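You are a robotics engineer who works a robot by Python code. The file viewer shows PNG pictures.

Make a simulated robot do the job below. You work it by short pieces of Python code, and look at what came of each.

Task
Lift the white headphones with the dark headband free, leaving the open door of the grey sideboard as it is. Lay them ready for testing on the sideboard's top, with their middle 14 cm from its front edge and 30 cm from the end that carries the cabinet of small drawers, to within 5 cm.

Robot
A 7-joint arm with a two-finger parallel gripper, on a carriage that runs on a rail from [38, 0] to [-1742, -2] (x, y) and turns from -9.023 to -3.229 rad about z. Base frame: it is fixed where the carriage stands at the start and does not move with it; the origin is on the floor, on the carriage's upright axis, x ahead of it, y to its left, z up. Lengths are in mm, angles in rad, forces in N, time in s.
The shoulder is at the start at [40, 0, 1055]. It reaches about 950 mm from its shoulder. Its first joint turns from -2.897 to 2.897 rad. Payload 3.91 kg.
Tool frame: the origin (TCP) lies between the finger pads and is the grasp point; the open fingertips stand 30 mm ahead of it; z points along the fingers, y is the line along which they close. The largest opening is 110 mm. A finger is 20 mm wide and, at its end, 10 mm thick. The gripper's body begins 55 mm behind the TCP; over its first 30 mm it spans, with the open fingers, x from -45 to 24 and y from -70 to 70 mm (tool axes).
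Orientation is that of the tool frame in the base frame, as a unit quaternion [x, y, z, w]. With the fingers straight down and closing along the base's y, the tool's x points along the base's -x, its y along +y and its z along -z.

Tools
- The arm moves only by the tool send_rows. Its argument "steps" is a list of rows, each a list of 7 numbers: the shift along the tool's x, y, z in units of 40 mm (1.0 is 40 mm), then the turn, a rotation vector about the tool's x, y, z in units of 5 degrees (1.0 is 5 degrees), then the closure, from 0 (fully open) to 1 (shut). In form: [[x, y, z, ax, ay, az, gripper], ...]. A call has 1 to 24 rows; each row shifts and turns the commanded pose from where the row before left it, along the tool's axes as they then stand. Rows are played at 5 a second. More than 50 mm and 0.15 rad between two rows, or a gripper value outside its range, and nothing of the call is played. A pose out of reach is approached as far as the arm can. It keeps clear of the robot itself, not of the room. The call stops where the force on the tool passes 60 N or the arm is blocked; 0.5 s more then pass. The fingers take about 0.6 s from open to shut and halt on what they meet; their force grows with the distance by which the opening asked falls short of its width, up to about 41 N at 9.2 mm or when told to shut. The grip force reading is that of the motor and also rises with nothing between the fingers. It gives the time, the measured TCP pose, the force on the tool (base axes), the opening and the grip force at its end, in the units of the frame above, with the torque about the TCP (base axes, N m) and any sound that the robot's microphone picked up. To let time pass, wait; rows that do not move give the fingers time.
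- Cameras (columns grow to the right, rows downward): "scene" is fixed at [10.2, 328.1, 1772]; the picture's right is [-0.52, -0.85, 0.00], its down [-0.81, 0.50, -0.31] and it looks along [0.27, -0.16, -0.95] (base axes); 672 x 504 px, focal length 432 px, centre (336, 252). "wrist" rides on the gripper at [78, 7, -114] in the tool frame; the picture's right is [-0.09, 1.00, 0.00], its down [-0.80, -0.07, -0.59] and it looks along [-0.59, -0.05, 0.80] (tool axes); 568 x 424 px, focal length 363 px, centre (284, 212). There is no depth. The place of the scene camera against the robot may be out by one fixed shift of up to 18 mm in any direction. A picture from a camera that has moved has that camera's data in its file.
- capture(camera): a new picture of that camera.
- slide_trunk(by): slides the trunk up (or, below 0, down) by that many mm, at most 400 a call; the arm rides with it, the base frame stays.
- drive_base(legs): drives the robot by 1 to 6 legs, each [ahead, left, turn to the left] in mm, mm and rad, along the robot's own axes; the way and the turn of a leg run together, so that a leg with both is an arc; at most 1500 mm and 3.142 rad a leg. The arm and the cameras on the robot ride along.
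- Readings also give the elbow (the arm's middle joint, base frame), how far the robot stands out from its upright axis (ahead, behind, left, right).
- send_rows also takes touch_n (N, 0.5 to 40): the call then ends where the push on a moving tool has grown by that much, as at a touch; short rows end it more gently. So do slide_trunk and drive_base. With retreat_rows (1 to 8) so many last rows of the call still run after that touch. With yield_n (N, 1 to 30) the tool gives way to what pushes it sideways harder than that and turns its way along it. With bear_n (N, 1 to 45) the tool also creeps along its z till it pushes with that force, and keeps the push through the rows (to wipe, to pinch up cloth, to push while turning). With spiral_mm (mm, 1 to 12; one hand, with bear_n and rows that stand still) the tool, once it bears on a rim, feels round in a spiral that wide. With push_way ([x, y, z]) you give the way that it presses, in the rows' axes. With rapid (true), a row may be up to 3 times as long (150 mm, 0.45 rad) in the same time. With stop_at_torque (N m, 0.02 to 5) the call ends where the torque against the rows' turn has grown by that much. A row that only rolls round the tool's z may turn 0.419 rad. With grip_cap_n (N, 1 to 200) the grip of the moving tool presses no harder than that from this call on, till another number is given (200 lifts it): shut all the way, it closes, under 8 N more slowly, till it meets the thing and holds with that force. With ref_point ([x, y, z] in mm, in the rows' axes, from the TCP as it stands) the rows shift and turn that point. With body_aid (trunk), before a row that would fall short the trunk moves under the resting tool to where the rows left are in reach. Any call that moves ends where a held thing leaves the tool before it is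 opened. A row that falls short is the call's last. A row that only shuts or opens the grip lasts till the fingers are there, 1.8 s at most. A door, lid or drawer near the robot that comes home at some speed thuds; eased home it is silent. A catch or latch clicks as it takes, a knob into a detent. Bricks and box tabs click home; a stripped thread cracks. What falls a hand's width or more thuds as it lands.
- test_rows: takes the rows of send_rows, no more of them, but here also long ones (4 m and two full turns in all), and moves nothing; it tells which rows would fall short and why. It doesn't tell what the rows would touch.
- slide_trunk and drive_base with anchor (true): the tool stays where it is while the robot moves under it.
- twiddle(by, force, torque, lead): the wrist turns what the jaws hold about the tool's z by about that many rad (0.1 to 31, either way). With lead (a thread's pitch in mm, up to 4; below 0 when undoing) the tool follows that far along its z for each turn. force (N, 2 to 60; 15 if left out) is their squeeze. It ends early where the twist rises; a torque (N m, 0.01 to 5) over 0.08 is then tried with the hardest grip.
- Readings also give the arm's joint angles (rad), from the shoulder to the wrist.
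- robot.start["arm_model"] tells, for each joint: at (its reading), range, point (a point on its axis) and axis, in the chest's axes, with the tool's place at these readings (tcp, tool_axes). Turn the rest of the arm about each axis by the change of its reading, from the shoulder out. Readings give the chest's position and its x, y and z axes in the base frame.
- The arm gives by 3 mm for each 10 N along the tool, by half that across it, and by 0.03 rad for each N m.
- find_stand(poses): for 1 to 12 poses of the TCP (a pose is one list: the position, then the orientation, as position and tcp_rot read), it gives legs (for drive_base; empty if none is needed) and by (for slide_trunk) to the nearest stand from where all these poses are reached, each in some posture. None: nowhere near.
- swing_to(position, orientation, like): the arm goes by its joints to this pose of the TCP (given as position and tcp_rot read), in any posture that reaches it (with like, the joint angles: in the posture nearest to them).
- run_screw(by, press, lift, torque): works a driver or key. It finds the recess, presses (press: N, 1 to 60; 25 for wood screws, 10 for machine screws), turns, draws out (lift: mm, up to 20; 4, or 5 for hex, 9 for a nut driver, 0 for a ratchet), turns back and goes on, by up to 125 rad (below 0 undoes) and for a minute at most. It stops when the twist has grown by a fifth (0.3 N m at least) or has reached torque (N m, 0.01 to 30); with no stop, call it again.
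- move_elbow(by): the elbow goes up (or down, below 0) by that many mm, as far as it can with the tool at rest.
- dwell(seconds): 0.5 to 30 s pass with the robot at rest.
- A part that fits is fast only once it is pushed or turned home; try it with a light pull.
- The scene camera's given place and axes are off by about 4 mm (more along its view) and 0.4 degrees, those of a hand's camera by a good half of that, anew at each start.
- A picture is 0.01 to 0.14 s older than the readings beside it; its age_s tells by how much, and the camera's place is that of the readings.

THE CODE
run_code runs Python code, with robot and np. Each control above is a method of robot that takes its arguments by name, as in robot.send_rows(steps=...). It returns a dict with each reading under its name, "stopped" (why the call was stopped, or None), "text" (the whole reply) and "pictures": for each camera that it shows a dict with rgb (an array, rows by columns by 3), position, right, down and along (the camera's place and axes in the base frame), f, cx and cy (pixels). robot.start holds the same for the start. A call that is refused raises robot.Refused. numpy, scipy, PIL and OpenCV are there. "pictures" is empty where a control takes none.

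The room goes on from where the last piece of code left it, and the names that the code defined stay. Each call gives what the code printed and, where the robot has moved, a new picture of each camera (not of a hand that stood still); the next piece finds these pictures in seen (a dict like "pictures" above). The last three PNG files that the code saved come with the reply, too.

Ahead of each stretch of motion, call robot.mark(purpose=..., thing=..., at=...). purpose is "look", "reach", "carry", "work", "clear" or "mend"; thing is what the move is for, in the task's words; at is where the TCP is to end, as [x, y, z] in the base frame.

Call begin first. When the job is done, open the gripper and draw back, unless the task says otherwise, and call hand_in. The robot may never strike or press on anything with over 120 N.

Request:
begin()

```text
The code runs in /workdir/runs/start0.
t: 0.0
position: [445.3, -129.6, 1085.4]
tcp_rot: [0.0, 1.0, 0.0, 0.0]
force: [-0.7, 0.4, 0.7]
torque: [0.0, 0.0, 0.03]
grip_width: 109.9
finger_force: 0.1
joint angles: [0.185, 0.14, -0.134, 1.922, 0.021, 1.082, -0.328]
elbow: [131.3, -23.0, 1425.4]
trunk travel left (down, up): [-500.0, 90.0]
robot x, y, heading: [-2.1, 0.0, -0.002]
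stands out: [498.0, 1952.0, 242.0, 209.0]
chest position: [-1.4, -0.1, 1054.8]
chest axes: [[1.0, 0.0, 0.0], [0.0, 1.0, 0.0], [0.0, 0.0, 1.0]]
at 0 s; pictures: scene, wrist
```

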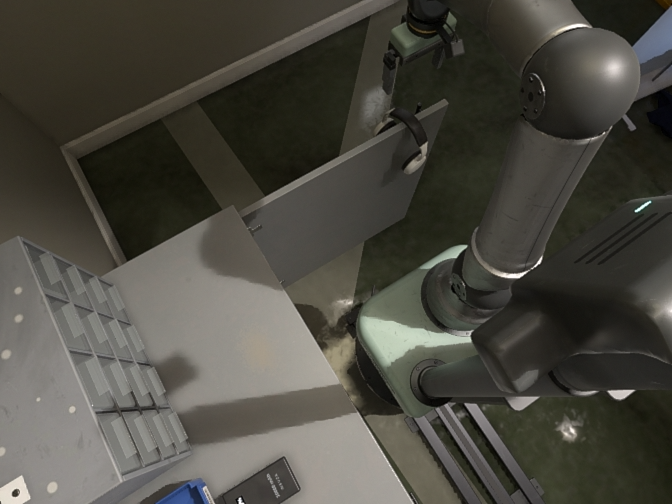

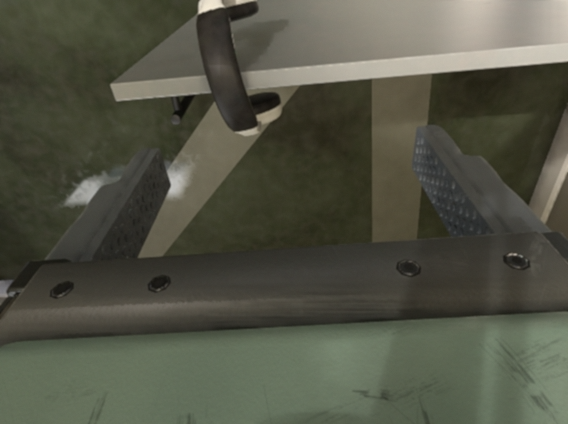

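```python
import numpy as np, cv2
from PIL import Image
s=robot.start
print(s.keys())
for k,v in s.items():
    if k not in('pictures','text'): print(k,v)
P0=s['pictures']
for k,v in P0.items():
    print(k,{a:(b if a!='rgb' else b.shape) for a,b in v.items()})
def crop(p,box,sc,name):
    im=Image.fromarray(p['rgb']).crop(box)
    im=im.resize((im.width*sc,im.height*sc),Image.BICUBIC); im.save(name)
crop(P0['scene'],(0,0,672,504),2,'a.png')
crop(P0['scene'],(350,70,470,200),8,'b.png')
crop(P0['wrist'],(90,0,330,170),5,'c.png')
```

```text
dict_keys(['stopped', 'text', 't', 'position', 'tcp_rot', 'force', 'torque', 'grip_width', 'finger_force', 'joint angles', 'elbow', 'trunk travel left (down, up)', 'robot x, y, heading', 'stands out', 'chest position', 'chest axes', 'pictures', 'arm_model'])
stopped None
t 0.0
position [445.3, -129.6, 1085.4]
tcp_rot [0.0, 1.0, 0.0, 0.0]
force [-0.7, 0.4, 0.7]
torque [0.0, 0.0, 0.03]
grip_width 109.9
finger_force 0.1
joint angles [0.185, 0.14, -0.134, 1.922, 0.021, 1.082, -0.328]
elbow [131.3, -23.0, 1425.4]
trunk travel left (down, up) [-500.0, 90.0]
robot x, y, heading [-2.1, 0.0, -0.002]
stands out [498.0, 1952.0, 242.0, 209.0]
chest position [-1.4, -0.1, 1054.8]
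chest axes [[1.0, 0.0, 0.0], [0.0, 1.0, 0.0], [0.0, 0.0, 1.0]]
arm_model {'at': [0.18535, 0.14032, -0.13456, 1.92126, 0.02129, 1.08141, -0.32882], 'range': [[-2.86234, 2.86234], [-1.46608, 2.05949], [-2.56563, 2.56563], [0.03491, 2.56563], [-2.86234, 2.86234], [-2.00713, 2.00713], [-3.00197, 3.00197]], 'point': [[40.0, 0.0, -160.0], [40.0, 0.0, 0.0], [55.7, -2.9, 112.9], [127.7, -21.6, 371.0], [241.0, -59.4, 350.2], [445.5, -129.1, 235.1], [445.5, -129.1, 165.1]], 'axis': [[0.0, 0.0, -1.0], [0.1843, 0.9829, 0.0], [0.1374, -0.0258, 0.9902], [0.3133, 0.9495, -0.0188], [0.8354, -0.2849, -0.4701], [0.3228, 0.9465, 0.0001], [0.0, 0.0001, -1.0]], 'slides': [False, False, False, False, False, False, False], 'tcp': [445.5, -129.1, 30.1], 'tool_axes': [[-1.0, 0.0, 0.0], [0.0, 1.0, 0.0001], [0.0, 0.0001, -1.0]]}
scene {'position': array([  10.2,  328.1, 1772. ]), 'right': array([-0.5241, -0.8516,  0.    ]), 'down': array([-0.809 ,  0.4979, -0.3123]), 'along': array([ 0.266 , -0.1637, -0.95  ]), 'f': 431.7, 'cx': 336.0, 'cy': 252.0, 'age_s': 0.095, 'rgb': (504, 672, 3)}
wrist {'position': array([ 367.9, -122. , 1199.7]), 'right': array([8.94e-02, 9.96e-01, 4.00e-04]), 'down': array([ 0.8002, -0.0721,  0.5954]), 'along': array([ 0.593 , -0.0529, -0.8034]), 'f': 363.4, 'cx': 284.0, 'cy': 212.0, 'age_s': 0.038, 'rgb': (424, 568, 3)}
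at 0 s; pictures: a.png, b.png, c.png
```

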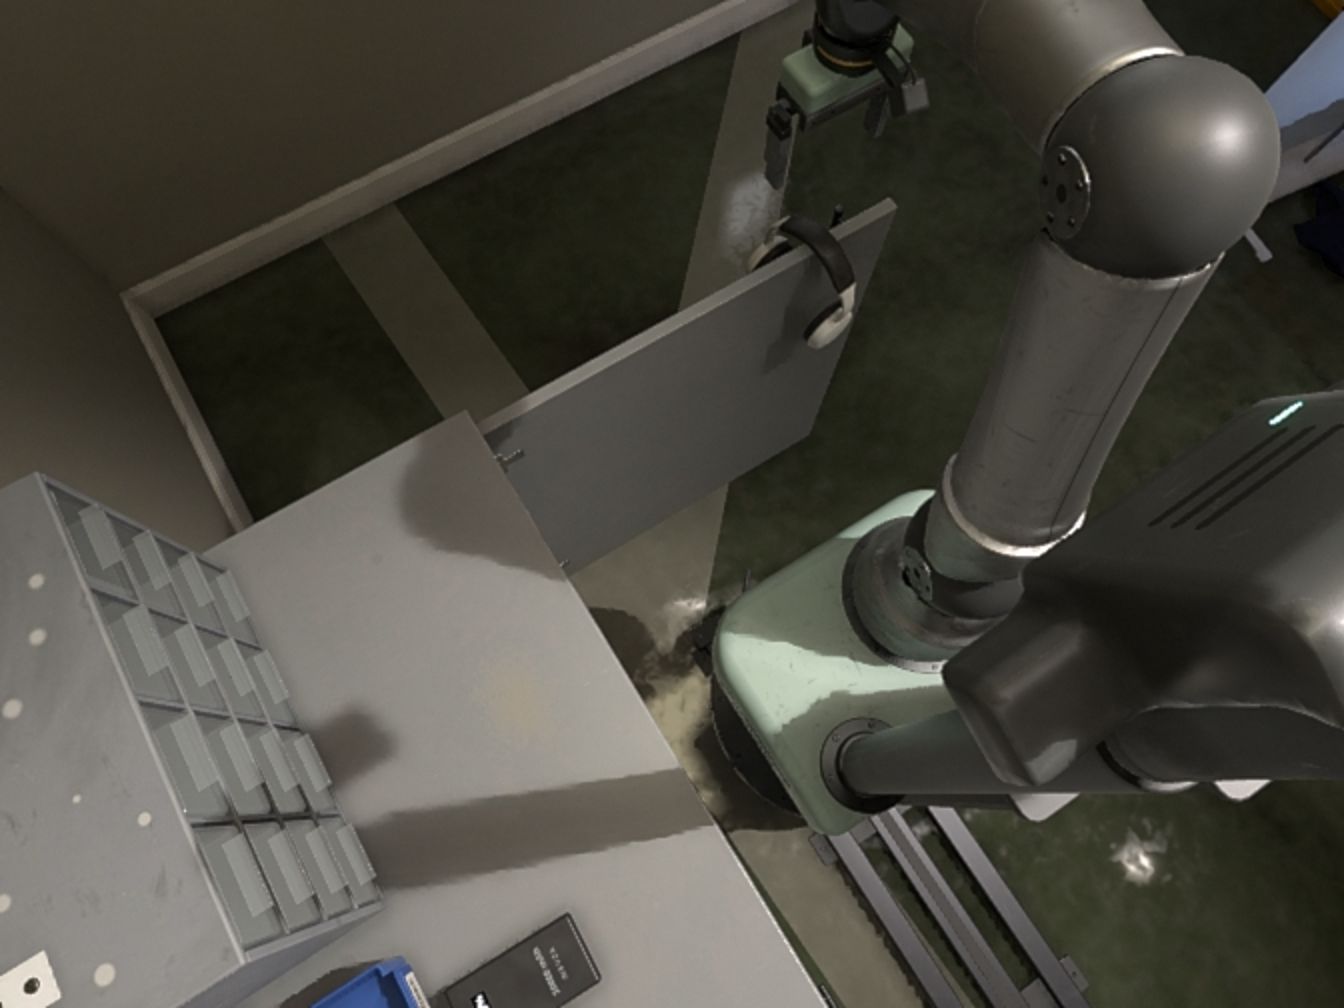

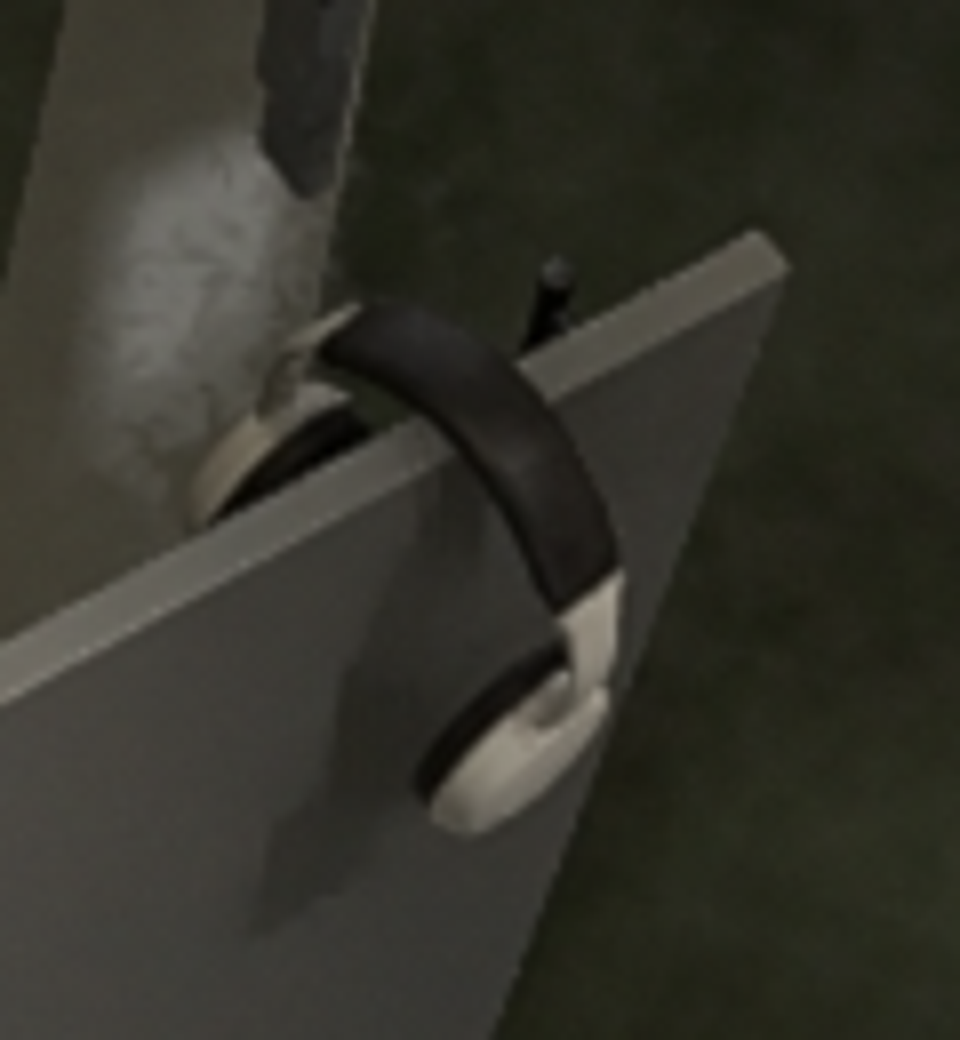

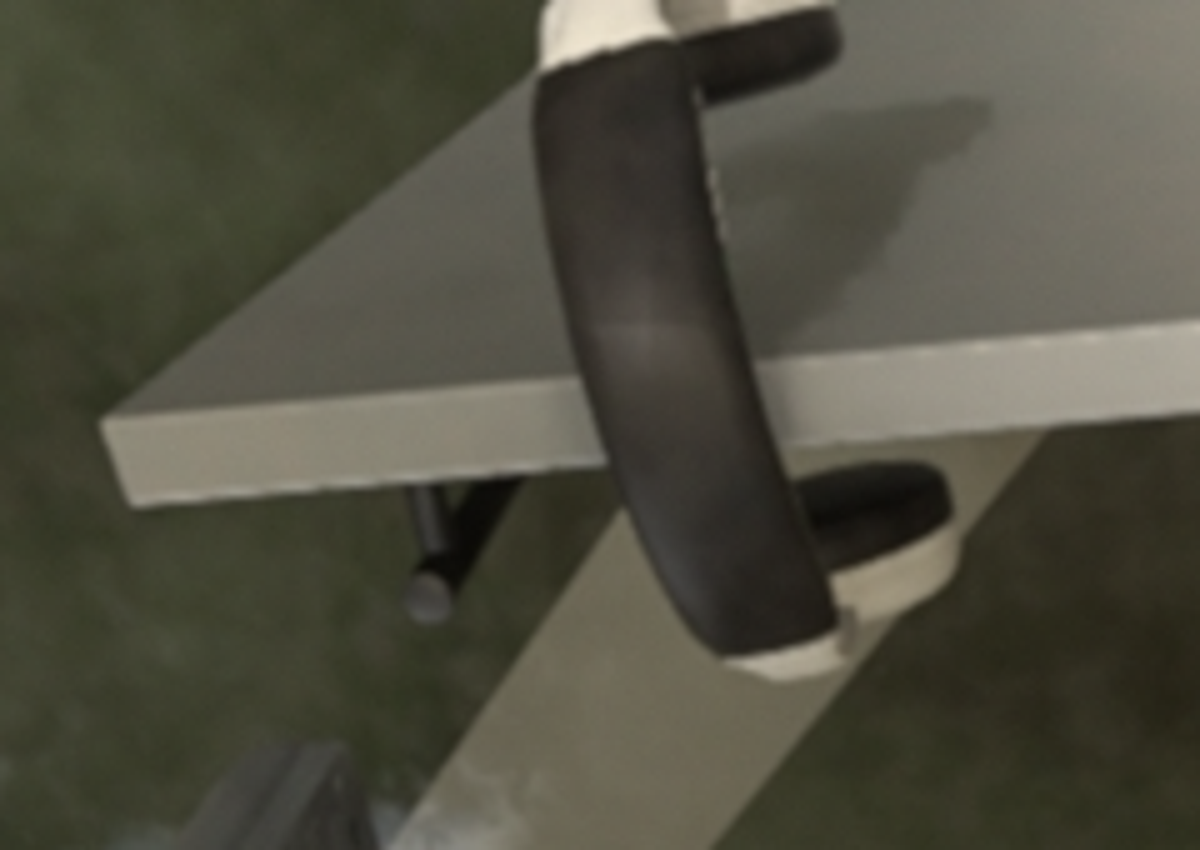

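```python
def ray(p,u,v):
    d=p['along']+p['right']*(u-p['cx'])/p['f']+p['down']*(v-p['cy'])/p['f']
    return np.array(p['position'],float), d/np.linalg.norm(d)
def tri(*obs):
    A=np.zeros((3,3));b=np.zeros(3);rs=[]
    for p,u,v in obs:
        o,d=ray(p,u,v);M=np.eye(3)-np.outer(d,d);A+=M;b+=M@o;rs.append((o,M))
    x=np.linalg.solve(A,b)
    return x.round(1),[round(float(np.linalg.norm(M@(x-o))),1) for o,M in rs]
def onz(p,u,v,z):
    o,d=ray(p,u,v);return (o+d*(z-o[2])/d[2]).round(1)
def onpl(p,u,v,ax,val):
    o,d=ray(p,u,v);return (o+d*(val-o[ax])/d[ax]).round(1)
def proj(p,X):
    q=np.array(X,float)-p['position'];z=q@p['along']
    return np.array([p['cx']+p['f']*(q@p['right'])/z,p['cy']+p['f']*(q@p['down'])/z]).T
S=P0['scene'];W=P0['wrist']
sb=lambda x,y:(S,350+x/8,70+y/8)
wc=lambda x,y:(W,90+x/5,y/5)
for n,a,b in [('door far',(757,230),(135,508)),('door near',(792,265),(102,420)),('band near +y',(560,615),(680,40)),('band near -y',(622,570),(540,75)),('band far +y',(318,348),(838,628)),('band far -y',(362,305),(722,657)),('handle top',(556,270),(428,597))]:
    print(n,tri(sb(*a),wc(*b)))
crop(S,(190,170,330,310),7,'a.png')
crop(S,(0,220,260,504),4,'b.png')
crop(S,(200,360,460,504),5,'c.png')
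```

```text
door far (array([ 494.7, -316. ,  802.7]), [3.8, 3.8])
door near (array([ 471.8, -309.8,  814.8]), [3.7, 3.7])
band near +y (array([ 417.1, -183.4,  782.9]), [2.2, 2.2])
band near -y (array([ 421.6, -213.2,  779. ]), [2.9, 2.9])
band far +y (array([ 541.2, -168.7,  789.3]), [1.2, 1.2])
band far -y (array([ 555.5, -200.4,  771.5]), [2.9, 2.9])
handle top (array([ 537.8, -272.8,  760.5]), [3.7, 3.7])
at 0 s; pictures: a.png, b.png, c.png
```

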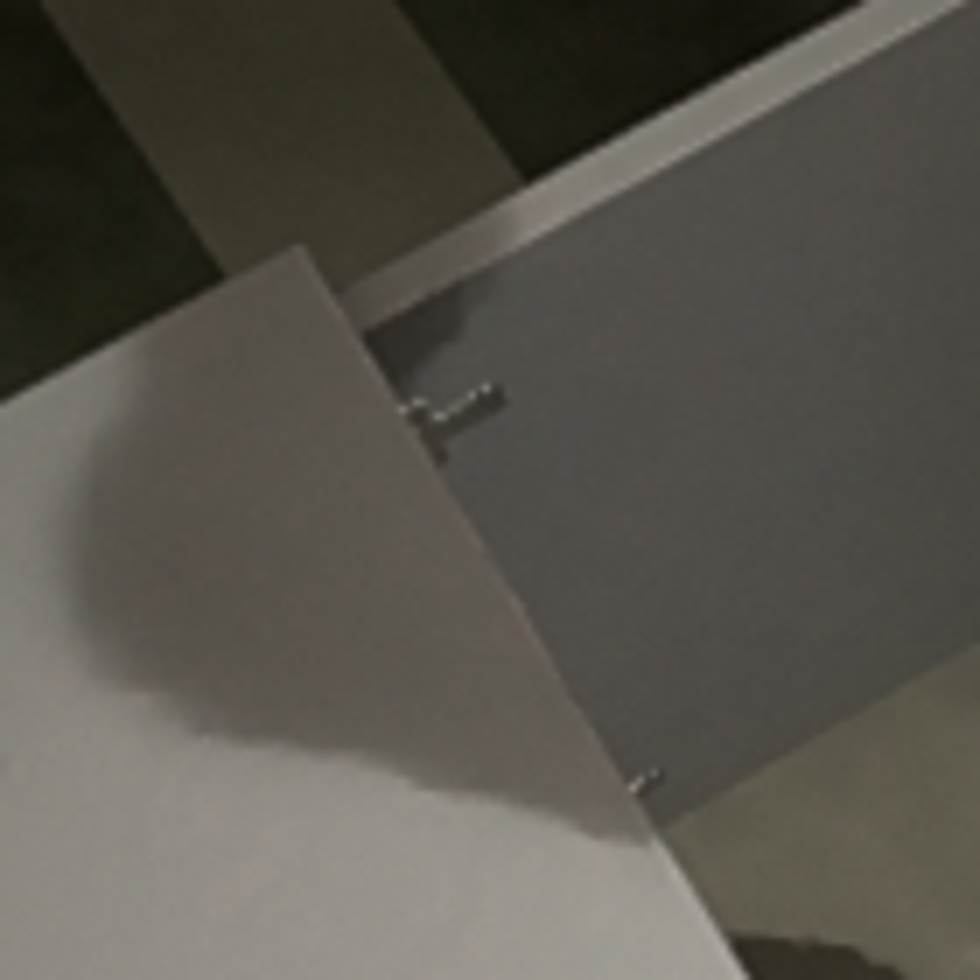

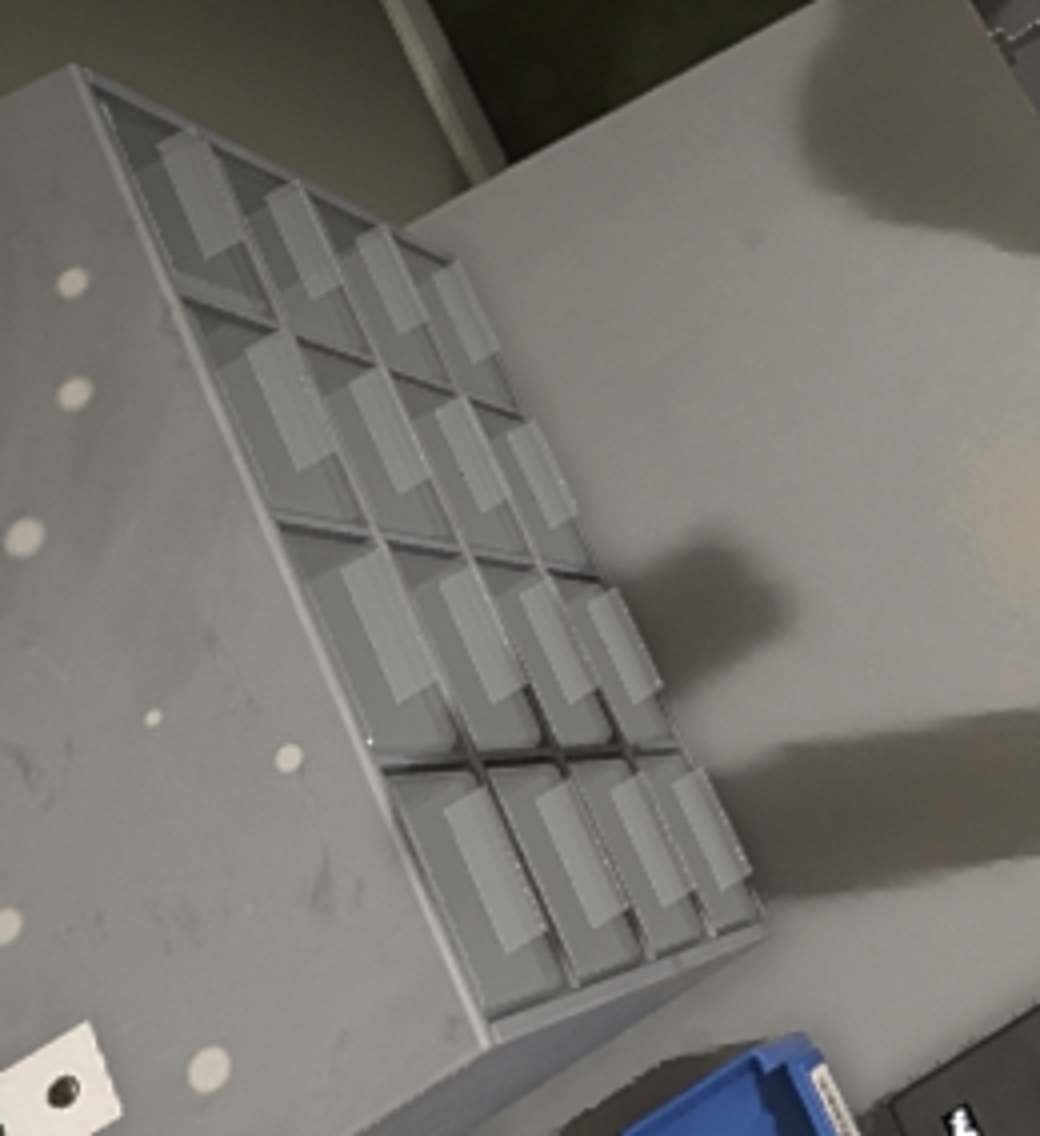

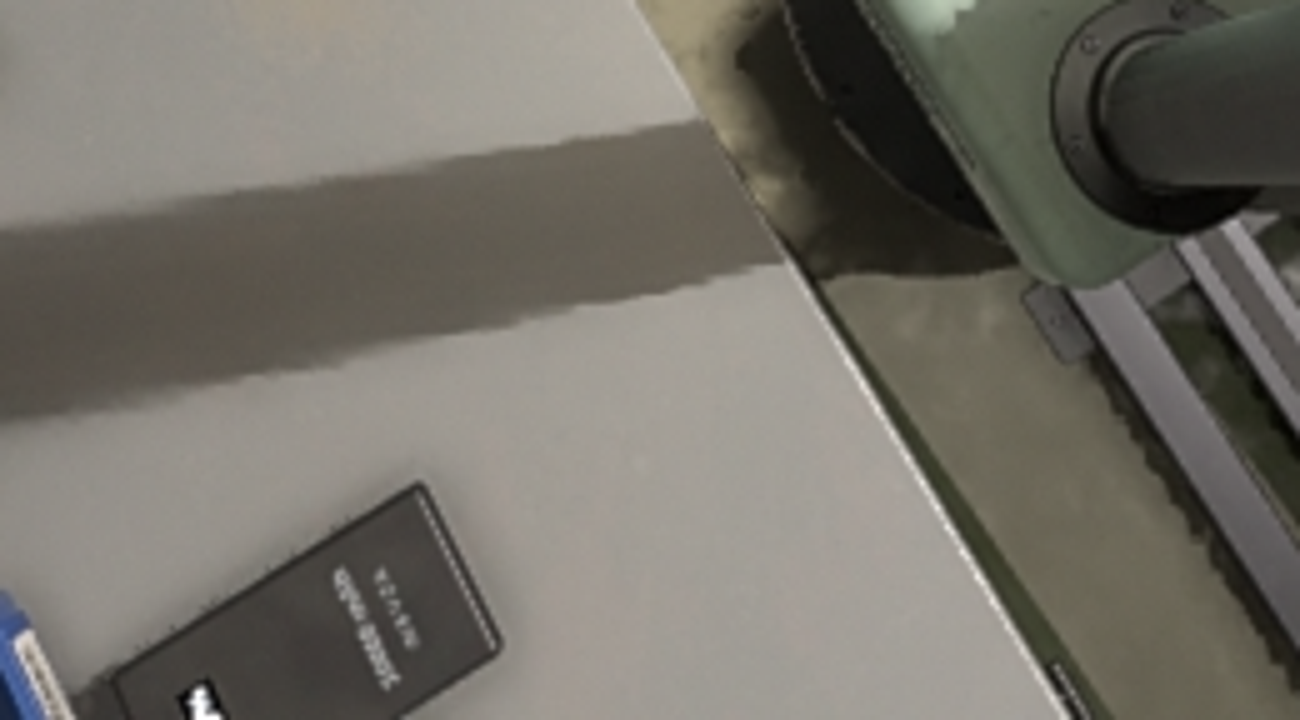

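```python
for z in (810,830,850):
    print('z',z)
    for n,(u,v) in dict(corner=(190+301/7,170+245/7),front1=(190+750/7,170+980/7),front2=(200+1068/5,360+720/5),end=(405/4,220+225/4),cabA=(455/4,220+262/4),cabB=(768/4,220+925/4),pb1=(284,456.4),pb2=(300.6,490),doorhingeTopFar=(190+342/7,170+290/7),doorhingeTopNear=(190+362/7,170+330/7),dfar=(444.6,98.75),dnear=(449,103.1)).items():
        print('  ',n,onz(S,u,v,z))
    for n,(u,v) in dict(near=(110.4,84),far=(117,101.6),near2=(330,64),far2=(330,82.4)).items():
        print('  W',n,onz(W,u,v,z))
print(onpl(S,19,236,1,640),onpl(S,123,481,1,640))
print('door bottom',onpl(S,404.5,217,0,475))
# finger check
for y in (-55,-65,55,65):
    for x in (-10,10):
        print(x,y,proj(S,[445.3+x,-129.6+y,1055.4]),proj(W,[445.3+x,-129.6+y,1055.4]))
im=S['rgb'].astype(float); im=np.clip(255*(im/255)**0.55,0,255).astype(np.uint8)
crop({'rgb':im},(370,0,480,110),9,'a.png')
crop(W,(0,0,568,424),2,'b.png')
```

```text
z 810
   corner [513.4 312.6 810. ]
   front1 [208.5 308.6 810. ]
   front2 [-245.1  305.9  810. ]
   end [512.9 653.6 810. ]
   cabA [477.3 637.5 810. ]
   cabB [ 69.5 636.  810. ]
   pb1 [-37.  481.1 810. ]
   pb2 [-107.3  482.9  810. ]
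   doorhingeTopFar [490.8 308.4 810. ]
   doorhingeTopNear [473.9 309.5 810. ]
   dfar [ 493.2 -307.8  810. ]
   dnear [ 476.  -309.6  810. ]
  W near [ 471.1 -315.6  810. ]
  W far [ 490.1 -315.5  810. ]
  W near2 [471.6 -83.8 810. ]
  W far2 [490.3 -84.1 810. ]
z 830
   corner [502.9 313.  830. ]
   front1 [204.4 309.  830. ]
   front2 [-239.8  306.4  830. ]
   end [502.4 646.8 830. ]
   cabA [467.6 631.1 830. ]
   cabB [ 68.3 629.6 830. ]
   pb1 [-36.1 477.9 830. ]
   pb2 [-104.8  479.7  830. ]
   doorhingeTopFar [480.8 308.8 830. ]
   doorhingeTopNear [464.3 309.9 830. ]
   dfar [ 483.2 -294.6  830. ]
   dnear [ 466.3 -296.3  830. ]
  W near [ 465.8 -305.6  830. ]
  W far [ 483.9 -305.5  830. ]
  W near2 [466.3 -85.8 830. ]
  W far2 [484. -86. 830.]
z 850
   corner [492.5 313.3 850. ]
   front1 [200.3 309.4 850. ]
   front2 [-234.5  306.8  850. ]
   end [492. 640. 850.]
   cabA [457.9 624.7 850. ]
   cabB [ 67.  623.2 850. ]
   pb1 [-35.1 474.8 850. ]
   pb2 [-102.4  476.5  850. ]
   doorhingeTopFar [470.8 309.2 850. ]
   doorhingeTopNear [454.6 310.2 850. ]
   dfar [ 473.2 -281.4  850. ]
   dnear [ 456.7 -283.1  850. ]
  W near [ 460.5 -295.7  850. ]
  W far [ 477.6 -295.6  850. ]
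  W near2 [461.  -87.7 850. ]
  W far2 [477.7 -88.  850. ]
[ 489.4  640.  1111.6] [  67.4  640.  1103.6]
door bottom [ 475.  -306.5   42. ]
-10 -55 [441.15930501  67.3813709 ] [155.30779942 149.30096237]
10 -55 [435.40168719  60.58399249] [168.02799653 187.6446251 ]
-10 -65 [445.14402328  65.28086242] [133.07542146 151.14884251]
10 -65 [439.37309808  58.50869164] [147.2929844  189.24658558]
-10 55 [396.32593235  91.01488099] [409.98475179 128.13307456]
10 55 [390.72417848  83.9306757 ] [404.87483949 169.34614134]
-10 65 [392.15687053  93.21256451] [434.09866664 126.12880743]
10 65 [386.57018332  86.1013878 ] [427.23614363 167.61853563]
at 0 s; pictures: a.png, b.png
```

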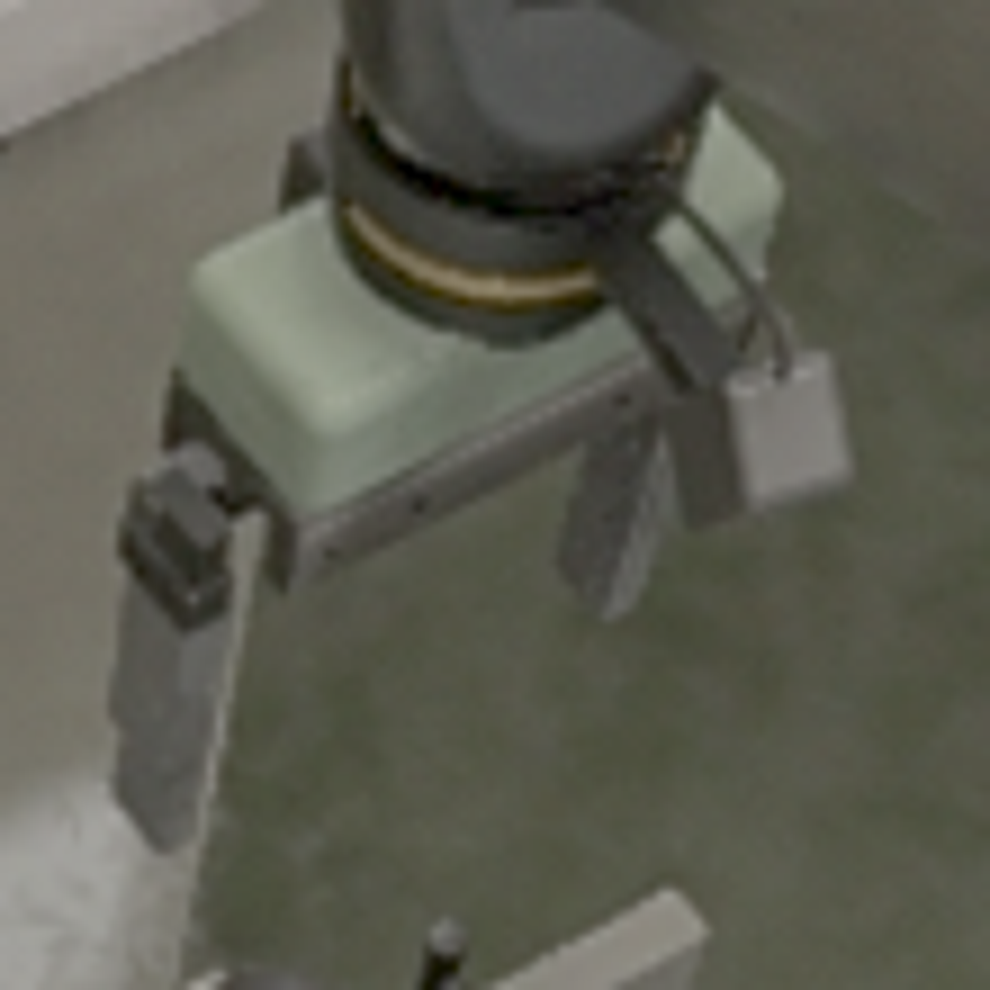

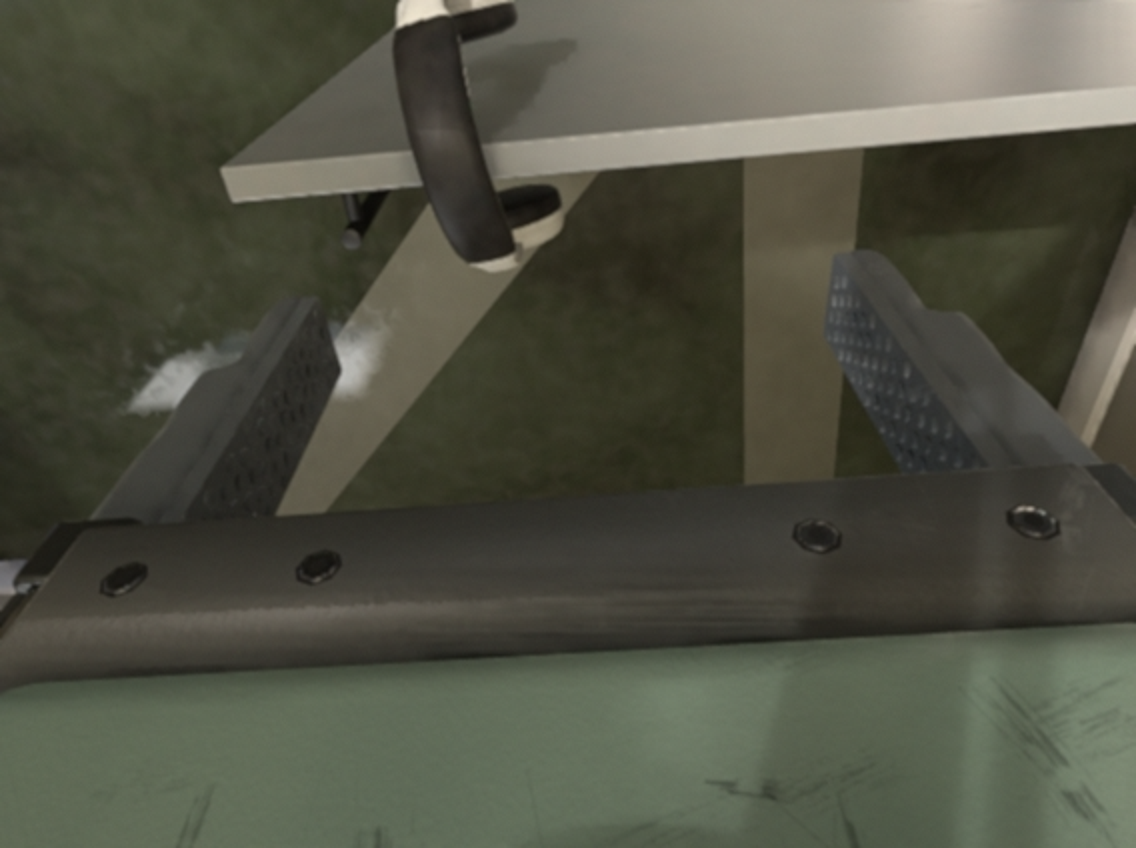

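```python
from scipy.spatial.transform import Rotation as R, Slerp
from scipy.optimize import least_squares
def shifted(p,d):
    q=dict(p);q['position']=np.array(p['position'])+np.array(d);return q
fing=[([435.3,-64.6,1055.4],(387.8,95)),([455.3,-64.6,1055.4],(382.8,88.3)),([435.3,-184.6,1055.4],(436.7,68.9)),([455.3,-184.6,1055.4],(431.8,62.6))]
pairs=[('door far',(757,230),(135,508)),('door near',(792,265),(102,420)),('band near +y',(560,615),(680,40)),('band near -y',(622,570),(540,75)),('band far +y',(318,348),(838,628)),('band far -y',(362,305),(722,657)),('handle top',(556,270),(428,597))]
def res(d):
    q=shifted(S,d);r=[]
    for X,uv in fing:r+=list(proj(q,X)-uv)
    for n,a,b in pairs:
        o1,d1=ray(q,*sb(*a)[1:]);o2,d2=ray(*wc(*b));nn=np.cross(d1,d2);nn/=np.linalg.norm(nn);r.append((o1-o2)@nn/2.5)
    return r+list(np.array(d)/15)
dS=least_squares(res,[0,0,0]).x;print(dS)
S2=shifted(S,dS)
for n,a,b in pairs: print(n,tri((S2,)+sb(*a)[1:],wc(*b)))
print('mast',onz(S2,430,380,880))
def rows_from(p0,R0,poses):
    rows=[];p=np.array(p0,float);Rc=R0
    for q,Rq,g in poses:
        rows.append([float(x) for x in list(Rc.inv().apply(np.array(q)-p)/40)+list(np.degrees((Rc.inv()*Rq).as_rotvec())/5)+[g]])
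        p=np.array(q,float);Rc=Rq
    return rows
def ease(n):
    t=np.arange(1,n+1)/n;return 0.5-0.5*np.cos(np.pi*t)
def line(p0,R0,p1,R1,n,g0,g1=None):
    g1=g0 if g1 is None else g1
    sl=Slerp([0,1],R.concatenate([R0,R1]))
    return [(np.array(p0)+(np.array(p1)-np.array(p0))*s,sl(min(s,1)),g0+(g1-g0)*s) for s in ease(n)]
Rd=R.from_quat([0,1,0,0])
def Rlay(yaw,tilt): return R.from_euler('z',yaw,degrees=True)*R.from_euler('x',tilt,degrees=True)*Rd
p0=np.array(s['position'])
for yaw in (0,30,45,60,75,90):
    Rl=Rlay(yaw,72);h=R.from_euler('z',yaw,degrees=True).apply([0,1,0])
    pl=np.array([190,440,935])-h*95
    poses=[([451,-190,855],Rd,.5),([451,-190,1070],Rd,.5),(pl+[0,0,90],Rl,.5),(pl,Rl,.5),(pl-Rl.apply([0,0,80]),Rl,.5)]
    print(yaw,Rl.apply([0,0,1]).round(2),robot.test_rows(steps=rows_from(p0,Rd,poses))['text'])
```

```text
[-1.31051065 -8.6785947   1.11851963]
door far (array([ 486.5, -309.5,  821.8]), [0.1, 0.1])
door near (array([ 466. , -306.2,  829.1]), [0.1, 0.1])
band near +y (array([ 413. , -183.3,  796.8]), [1.0, 1.0])
band near -y (array([ 417.3, -212.5,  793. ]), [0.6, 0.6])
band far +y (array([ 530.2, -166.5,  811.5]), [0.4, 0.4])
band far -y (array([ 542.9, -196.2,  796.6]), [1.2, 1.2])
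handle top (array([ 524.6, -264.1,  789.1]), [1.0, 1.0])
mast [-66.5 146.8 880. ]
0 [ 0.    0.95 -0.31] would fall short: row 3, 4, 5 (row 3: joint 4 at its end (1 is at the shoulder); short by 230.0 mm and 0.489 rad; the last pose is in reach with the trunk moved by -300.0 mm; with body_aid the robot looks for a place from which the rows are in reach)
30 [-0.48  0.82 -0.31] every row is in reach
45 [-0.67  0.67 -0.31] every row is in reach
60 [-0.82  0.48 -0.31] every row is in reach
75 [-0.92  0.25 -0.31] every row is in reach
90 [-0.95  0.   -0.31] every row is in reach
at 0 s; pictures: scene, wrist
```

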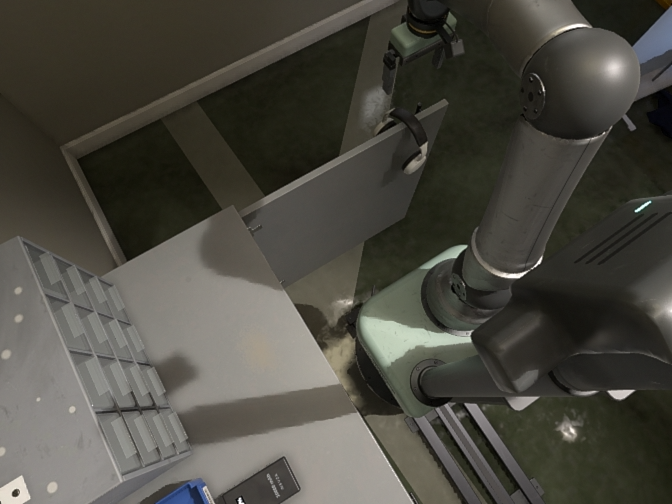

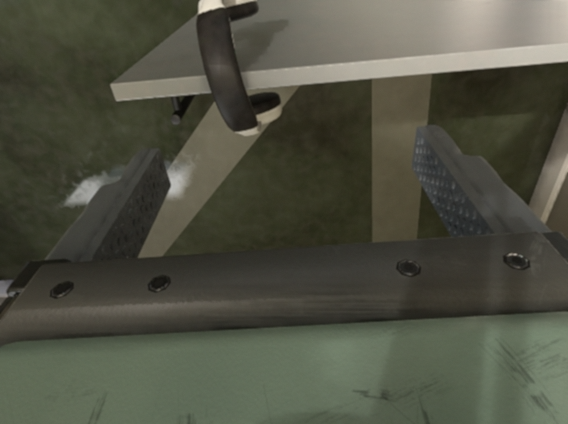

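```python
last=s
def state(r): return np.array(r['position'],float),R.from_quat(r['tcp_rot'])
def show(r):
    print({k:r[k] for k in ('stopped','t','position','tcp_rot','force','torque','grip_width','finger_force','joint angles','elbow','trunk travel left (down, up)') if k in r})
Rg=Rlay(8,0)
pre=np.array([450,-193,920.])
robot.mark(purpose='reach',thing='white headphones with the dark headband',at=[450,-193,848])
p,Rc=state(last)
last=robot.send_rows(steps=rows_from(p,Rc,line(p,Rc,pre,Rg,8,0,0.36)))
print(last['text'])
W1=robot.capture(camera='wrist')['pictures']['wrist']
crop(W1,(0,0,568,424),2,'a.png')
```

```text
t: 2.0
position: [451.8, -189.8, 918.3]
tcp_rot: [-0.068, 0.998, -0.001, 0.001]
force: [0.0, 0.3, -0.1]
torque: [-0.02, 0.02, 0.0]
grip_width: 71.6
finger_force: 0.1
joint angles: [0.332, 0.45, -0.122, 2.019, 0.086, 0.675, -0.646]
elbow: [226.7, -67.9, 1380.5]
joints allow a turn about the tool's z of: [4.538, -3.316]
trunk travel left (down, up): [-500.0, 90.0]
robot x, y, heading: [-2.1, 0.0, -0.002]
stands out: [510.0, 1952.0, 242.0, 250.0]
chest position: [-1.4, -0.1, 1054.8]
chest axes: [[1.0, 0.0, 0.0], [0.0, 1.0, 0.0], [0.0, 0.0, 1.0]]
at 2 s; pictures: scene, wrist, a.png
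```

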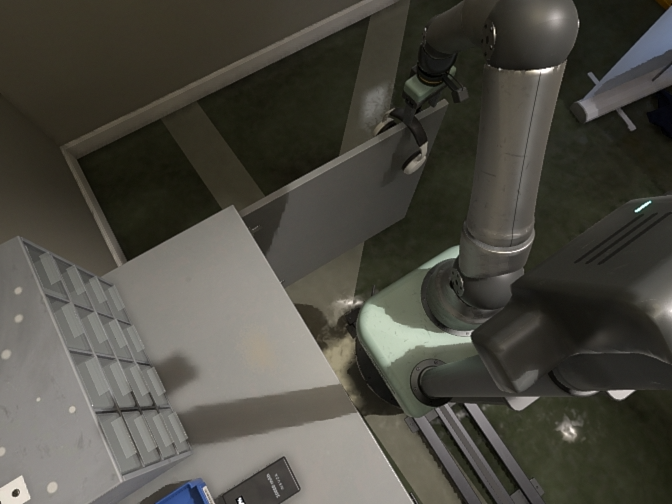

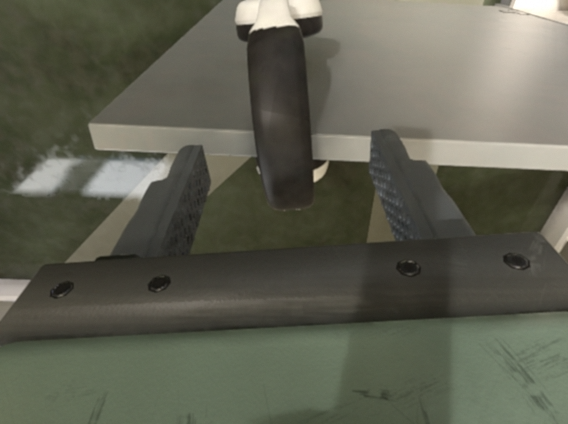

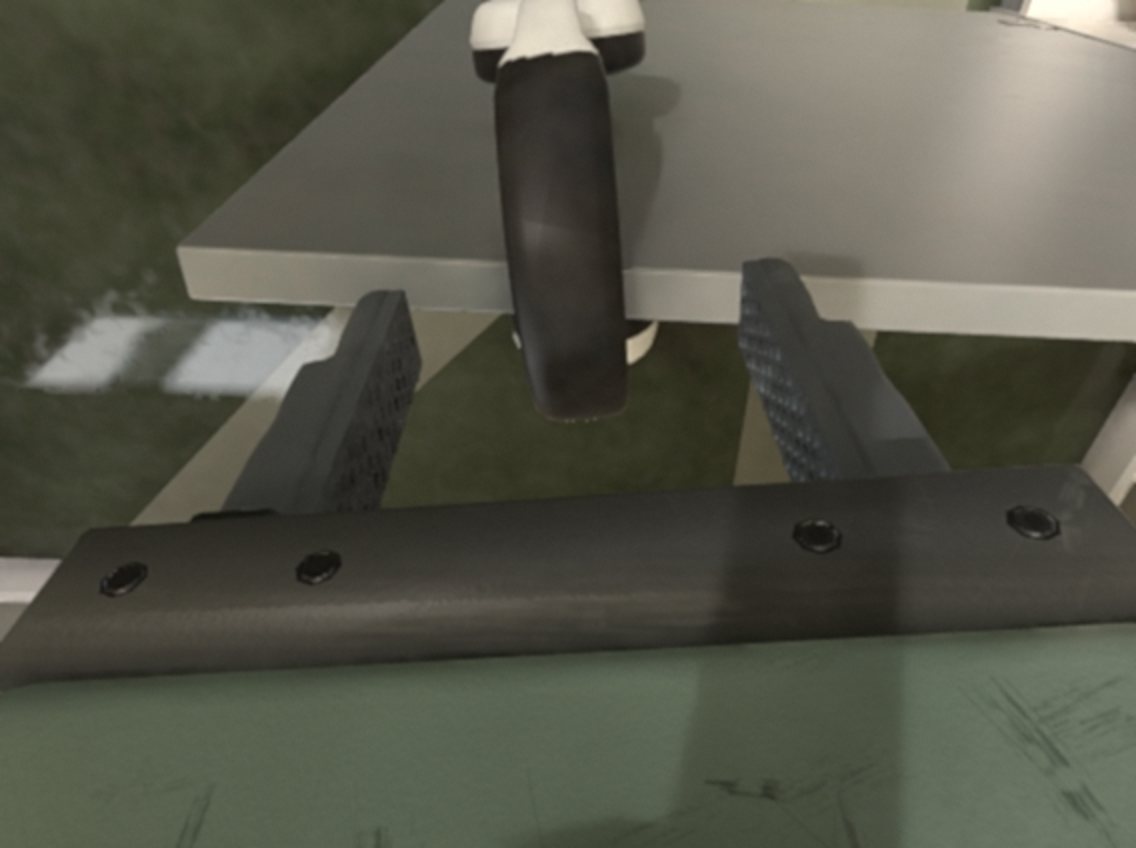

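```python
c=robot.capture(camera='wrist');print(c['text']);W1=c['pictures']['wrist'];print(W1['position'])
crop(W1,(220,0,350,220),5,'a.png')
crop(W1,(70,100,150,170),10,'b.png')
w1=lambda x,y:(W1,x/2,y/2)
for n,a,b,c_ in [('door far',(757,230),(135,508),(190,298)),('door near',(792,265),(102,420),(177,247)),('band near +y',(560,615),(680,40),(599,53)),('band near -y',(622,570),(540,75),(499,67)),('band far +y',(318,348),(838,628),(624,412)),('band far -y',(362,305),(722,657),(548,420))]:
    print(n,tri(wc(*b),w1(*c_)),tri((S2,)+sb(*a)[1:],wc(*b),w1(*c_)))
for z in (820,825,830):
    print(z,[onz(*w1(*q),z) for q in [(177,247),(500,261),(630,267),(1130,284)]],[onz(W,*q,z) for q in [(110.4,84),(330,64),(567,44)]])
    print(' band',[onz(*w1(*q),z+6) for q in [(505,230),(620,230),(510,285),(624,285)]])
for n,q in dict(cupbottom=(455,830),cuptop=(600,690)).items():
    print(n,onpl(S2,*sb(*q)[1:],1,-197))
```

```text
taken
[ 373.9 -194.9 1032.9]
door far (array([ 486.6, -310.8,  821.1]), [0.8, 0.8]) (array([ 487.3, -311.3,  819.7]), [0.5, 0.6, 1.0])
door near (array([ 466.6, -307.6,  826.9]), [0.4, 0.4]) (array([ 466.3, -307. ,  828.1]), [0.2, 0.4, 0.4])
band near +y (array([ 414.7, -183.9,  789. ]), [0.0, 0.0]) (array([ 413.4, -183.9,  795.6]), [1.0, 1.1, 0.3])
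band near -y (array([ 419.4, -213.9,  786.9]), [1.0, 1.0]) (array([ 418.5, -213.6,  790.6]), [0.8, 1.1, 1.2])
band far +y (array([ 530.5, -166.6,  812.8]), [0.5, 0.5]) (array([ 530.4, -166.6,  812.1]), [0.9, 0.2, 0.9])
band far -y (array([ 535.4, -194.4,  812.5]), [0.9, 0.9]) (array([ 541.3, -194.7,  802.1]), [1.4, 2.0, 2.0])
820 [array([ 469.7, -311.7,  820. ]), array([ 469.6, -212. ,  820. ]), array([ 469.7, -171.2,  820. ]), array([468. , -11.3, 820. ])] [array([ 468.5, -310.6,  820. ]), array([469. , -84.8, 820. ]), array([471. , 144.2, 820. ])]
 band [array([ 457. , -209.9,  826. ]), array([ 455.4, -175.9,  826. ]), array([ 474.7, -208.5,  826. ]), array([ 473.1, -173.1,  826. ])]
825 [array([ 467.4, -309. ,  825. ]), array([ 467.4, -211.6,  825. ]), array([ 467.4, -171.7,  825. ]), array([465.8, -15.6, 825. ])] [array([ 467.2, -308.1,  825. ]), array([467.7, -85.3, 825. ]), array([469.6, 140.7, 825. ])]
 band [array([ 455. , -209.6,  831. ]), array([ 453.4, -176.4,  831. ]), array([ 472.3, -208.1,  831. ]), array([ 470.7, -173.6,  831. ])]
830 [array([ 465.2, -306.3,  830. ]), array([ 465.1, -211.2,  830. ]), array([ 465.2, -172.3,  830. ]), array([463.6, -19.9, 830. ])] [array([ 465.8, -305.6,  830. ]), array([466.3, -85.8, 830. ]), array([468.2, 137.2, 830. ])]
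 band [array([ 453. , -209.2,  836. ]), array([ 451.5, -176.8,  836. ]), array([ 469.9, -207.8,  836. ]), array([ 468.3, -174.2,  836. ])]
cupbottom [ 437.2 -197.   601.4]
cuptop [ 396.3 -197.   761.7]
at 2 s; pictures: a.png, b.png
```

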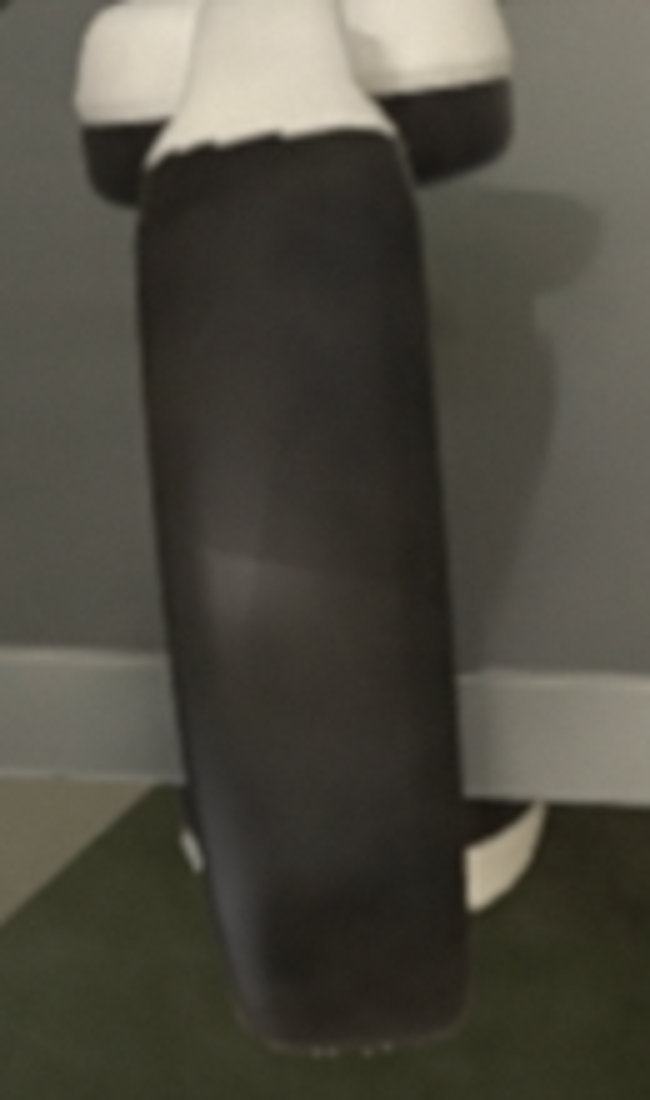

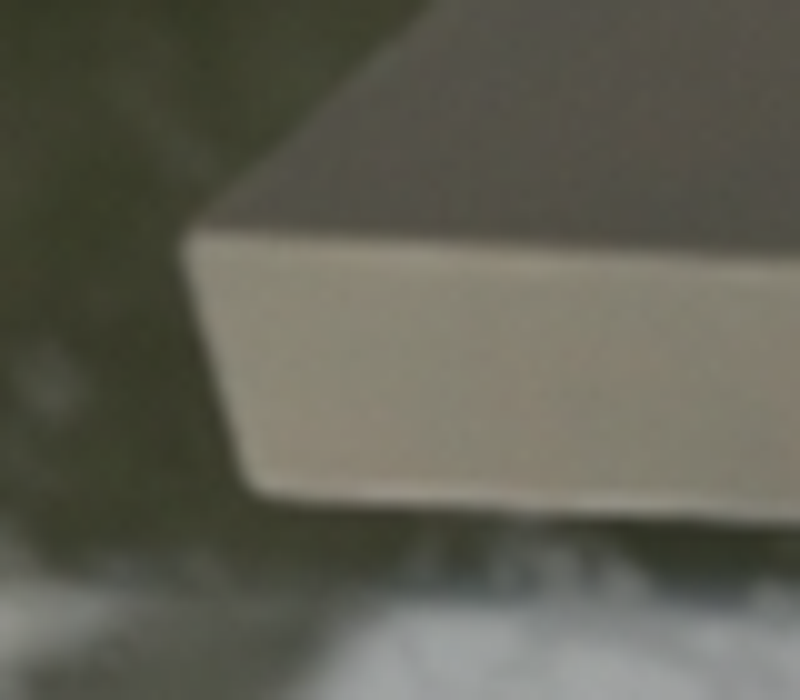

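```python
grasp=np.array([447,-193.5,838.])
robot.mark(purpose='reach',thing='white headphones with the dark headband',at=grasp.tolist())
p,Rc=state(last)
last=robot.send_rows(steps=rows_from(p,Rc,line(p,Rc,grasp,Rlay(7,0),6,0.36,0.48)),touch_n=4)
print(last['text'])
W2=robot.capture(camera='wrist')['pictures']['wrist']
crop(W2,(0,0,568,424),2,'a.png')
```

```text
t: 5.7
position: [445.0, -196.2, 838.0]
tcp_rot: [-0.065, 0.998, 0.0, 0.0]
force: [-0.6, 0.4, 0.1]
torque: [-0.02, 0.03, 0.03]
grip_width: 57.7
finger_force: 0.1
joint angles: [0.374, 0.614, -0.093, 2.046, 0.115, 0.485, -0.681]
elbow: [270.0, -94.2, 1344.2]
joints allow a turn about the tool's z of: [4.538, -3.316]
trunk travel left (down, up): [-500.0, 90.0]
robot x, y, heading: [-2.1, 0.0, -0.002]
stands out: [504.0, 1952.0, 242.0, 255.0]
chest position: [-1.4, -0.2, 1054.8]
chest axes: [[1.0, 0.0, 0.0], [0.0, 1.0, 0.0001], [0.0, -0.0001, 1.0]]
at 6 s; pictures: scene, wrist, a.png
```

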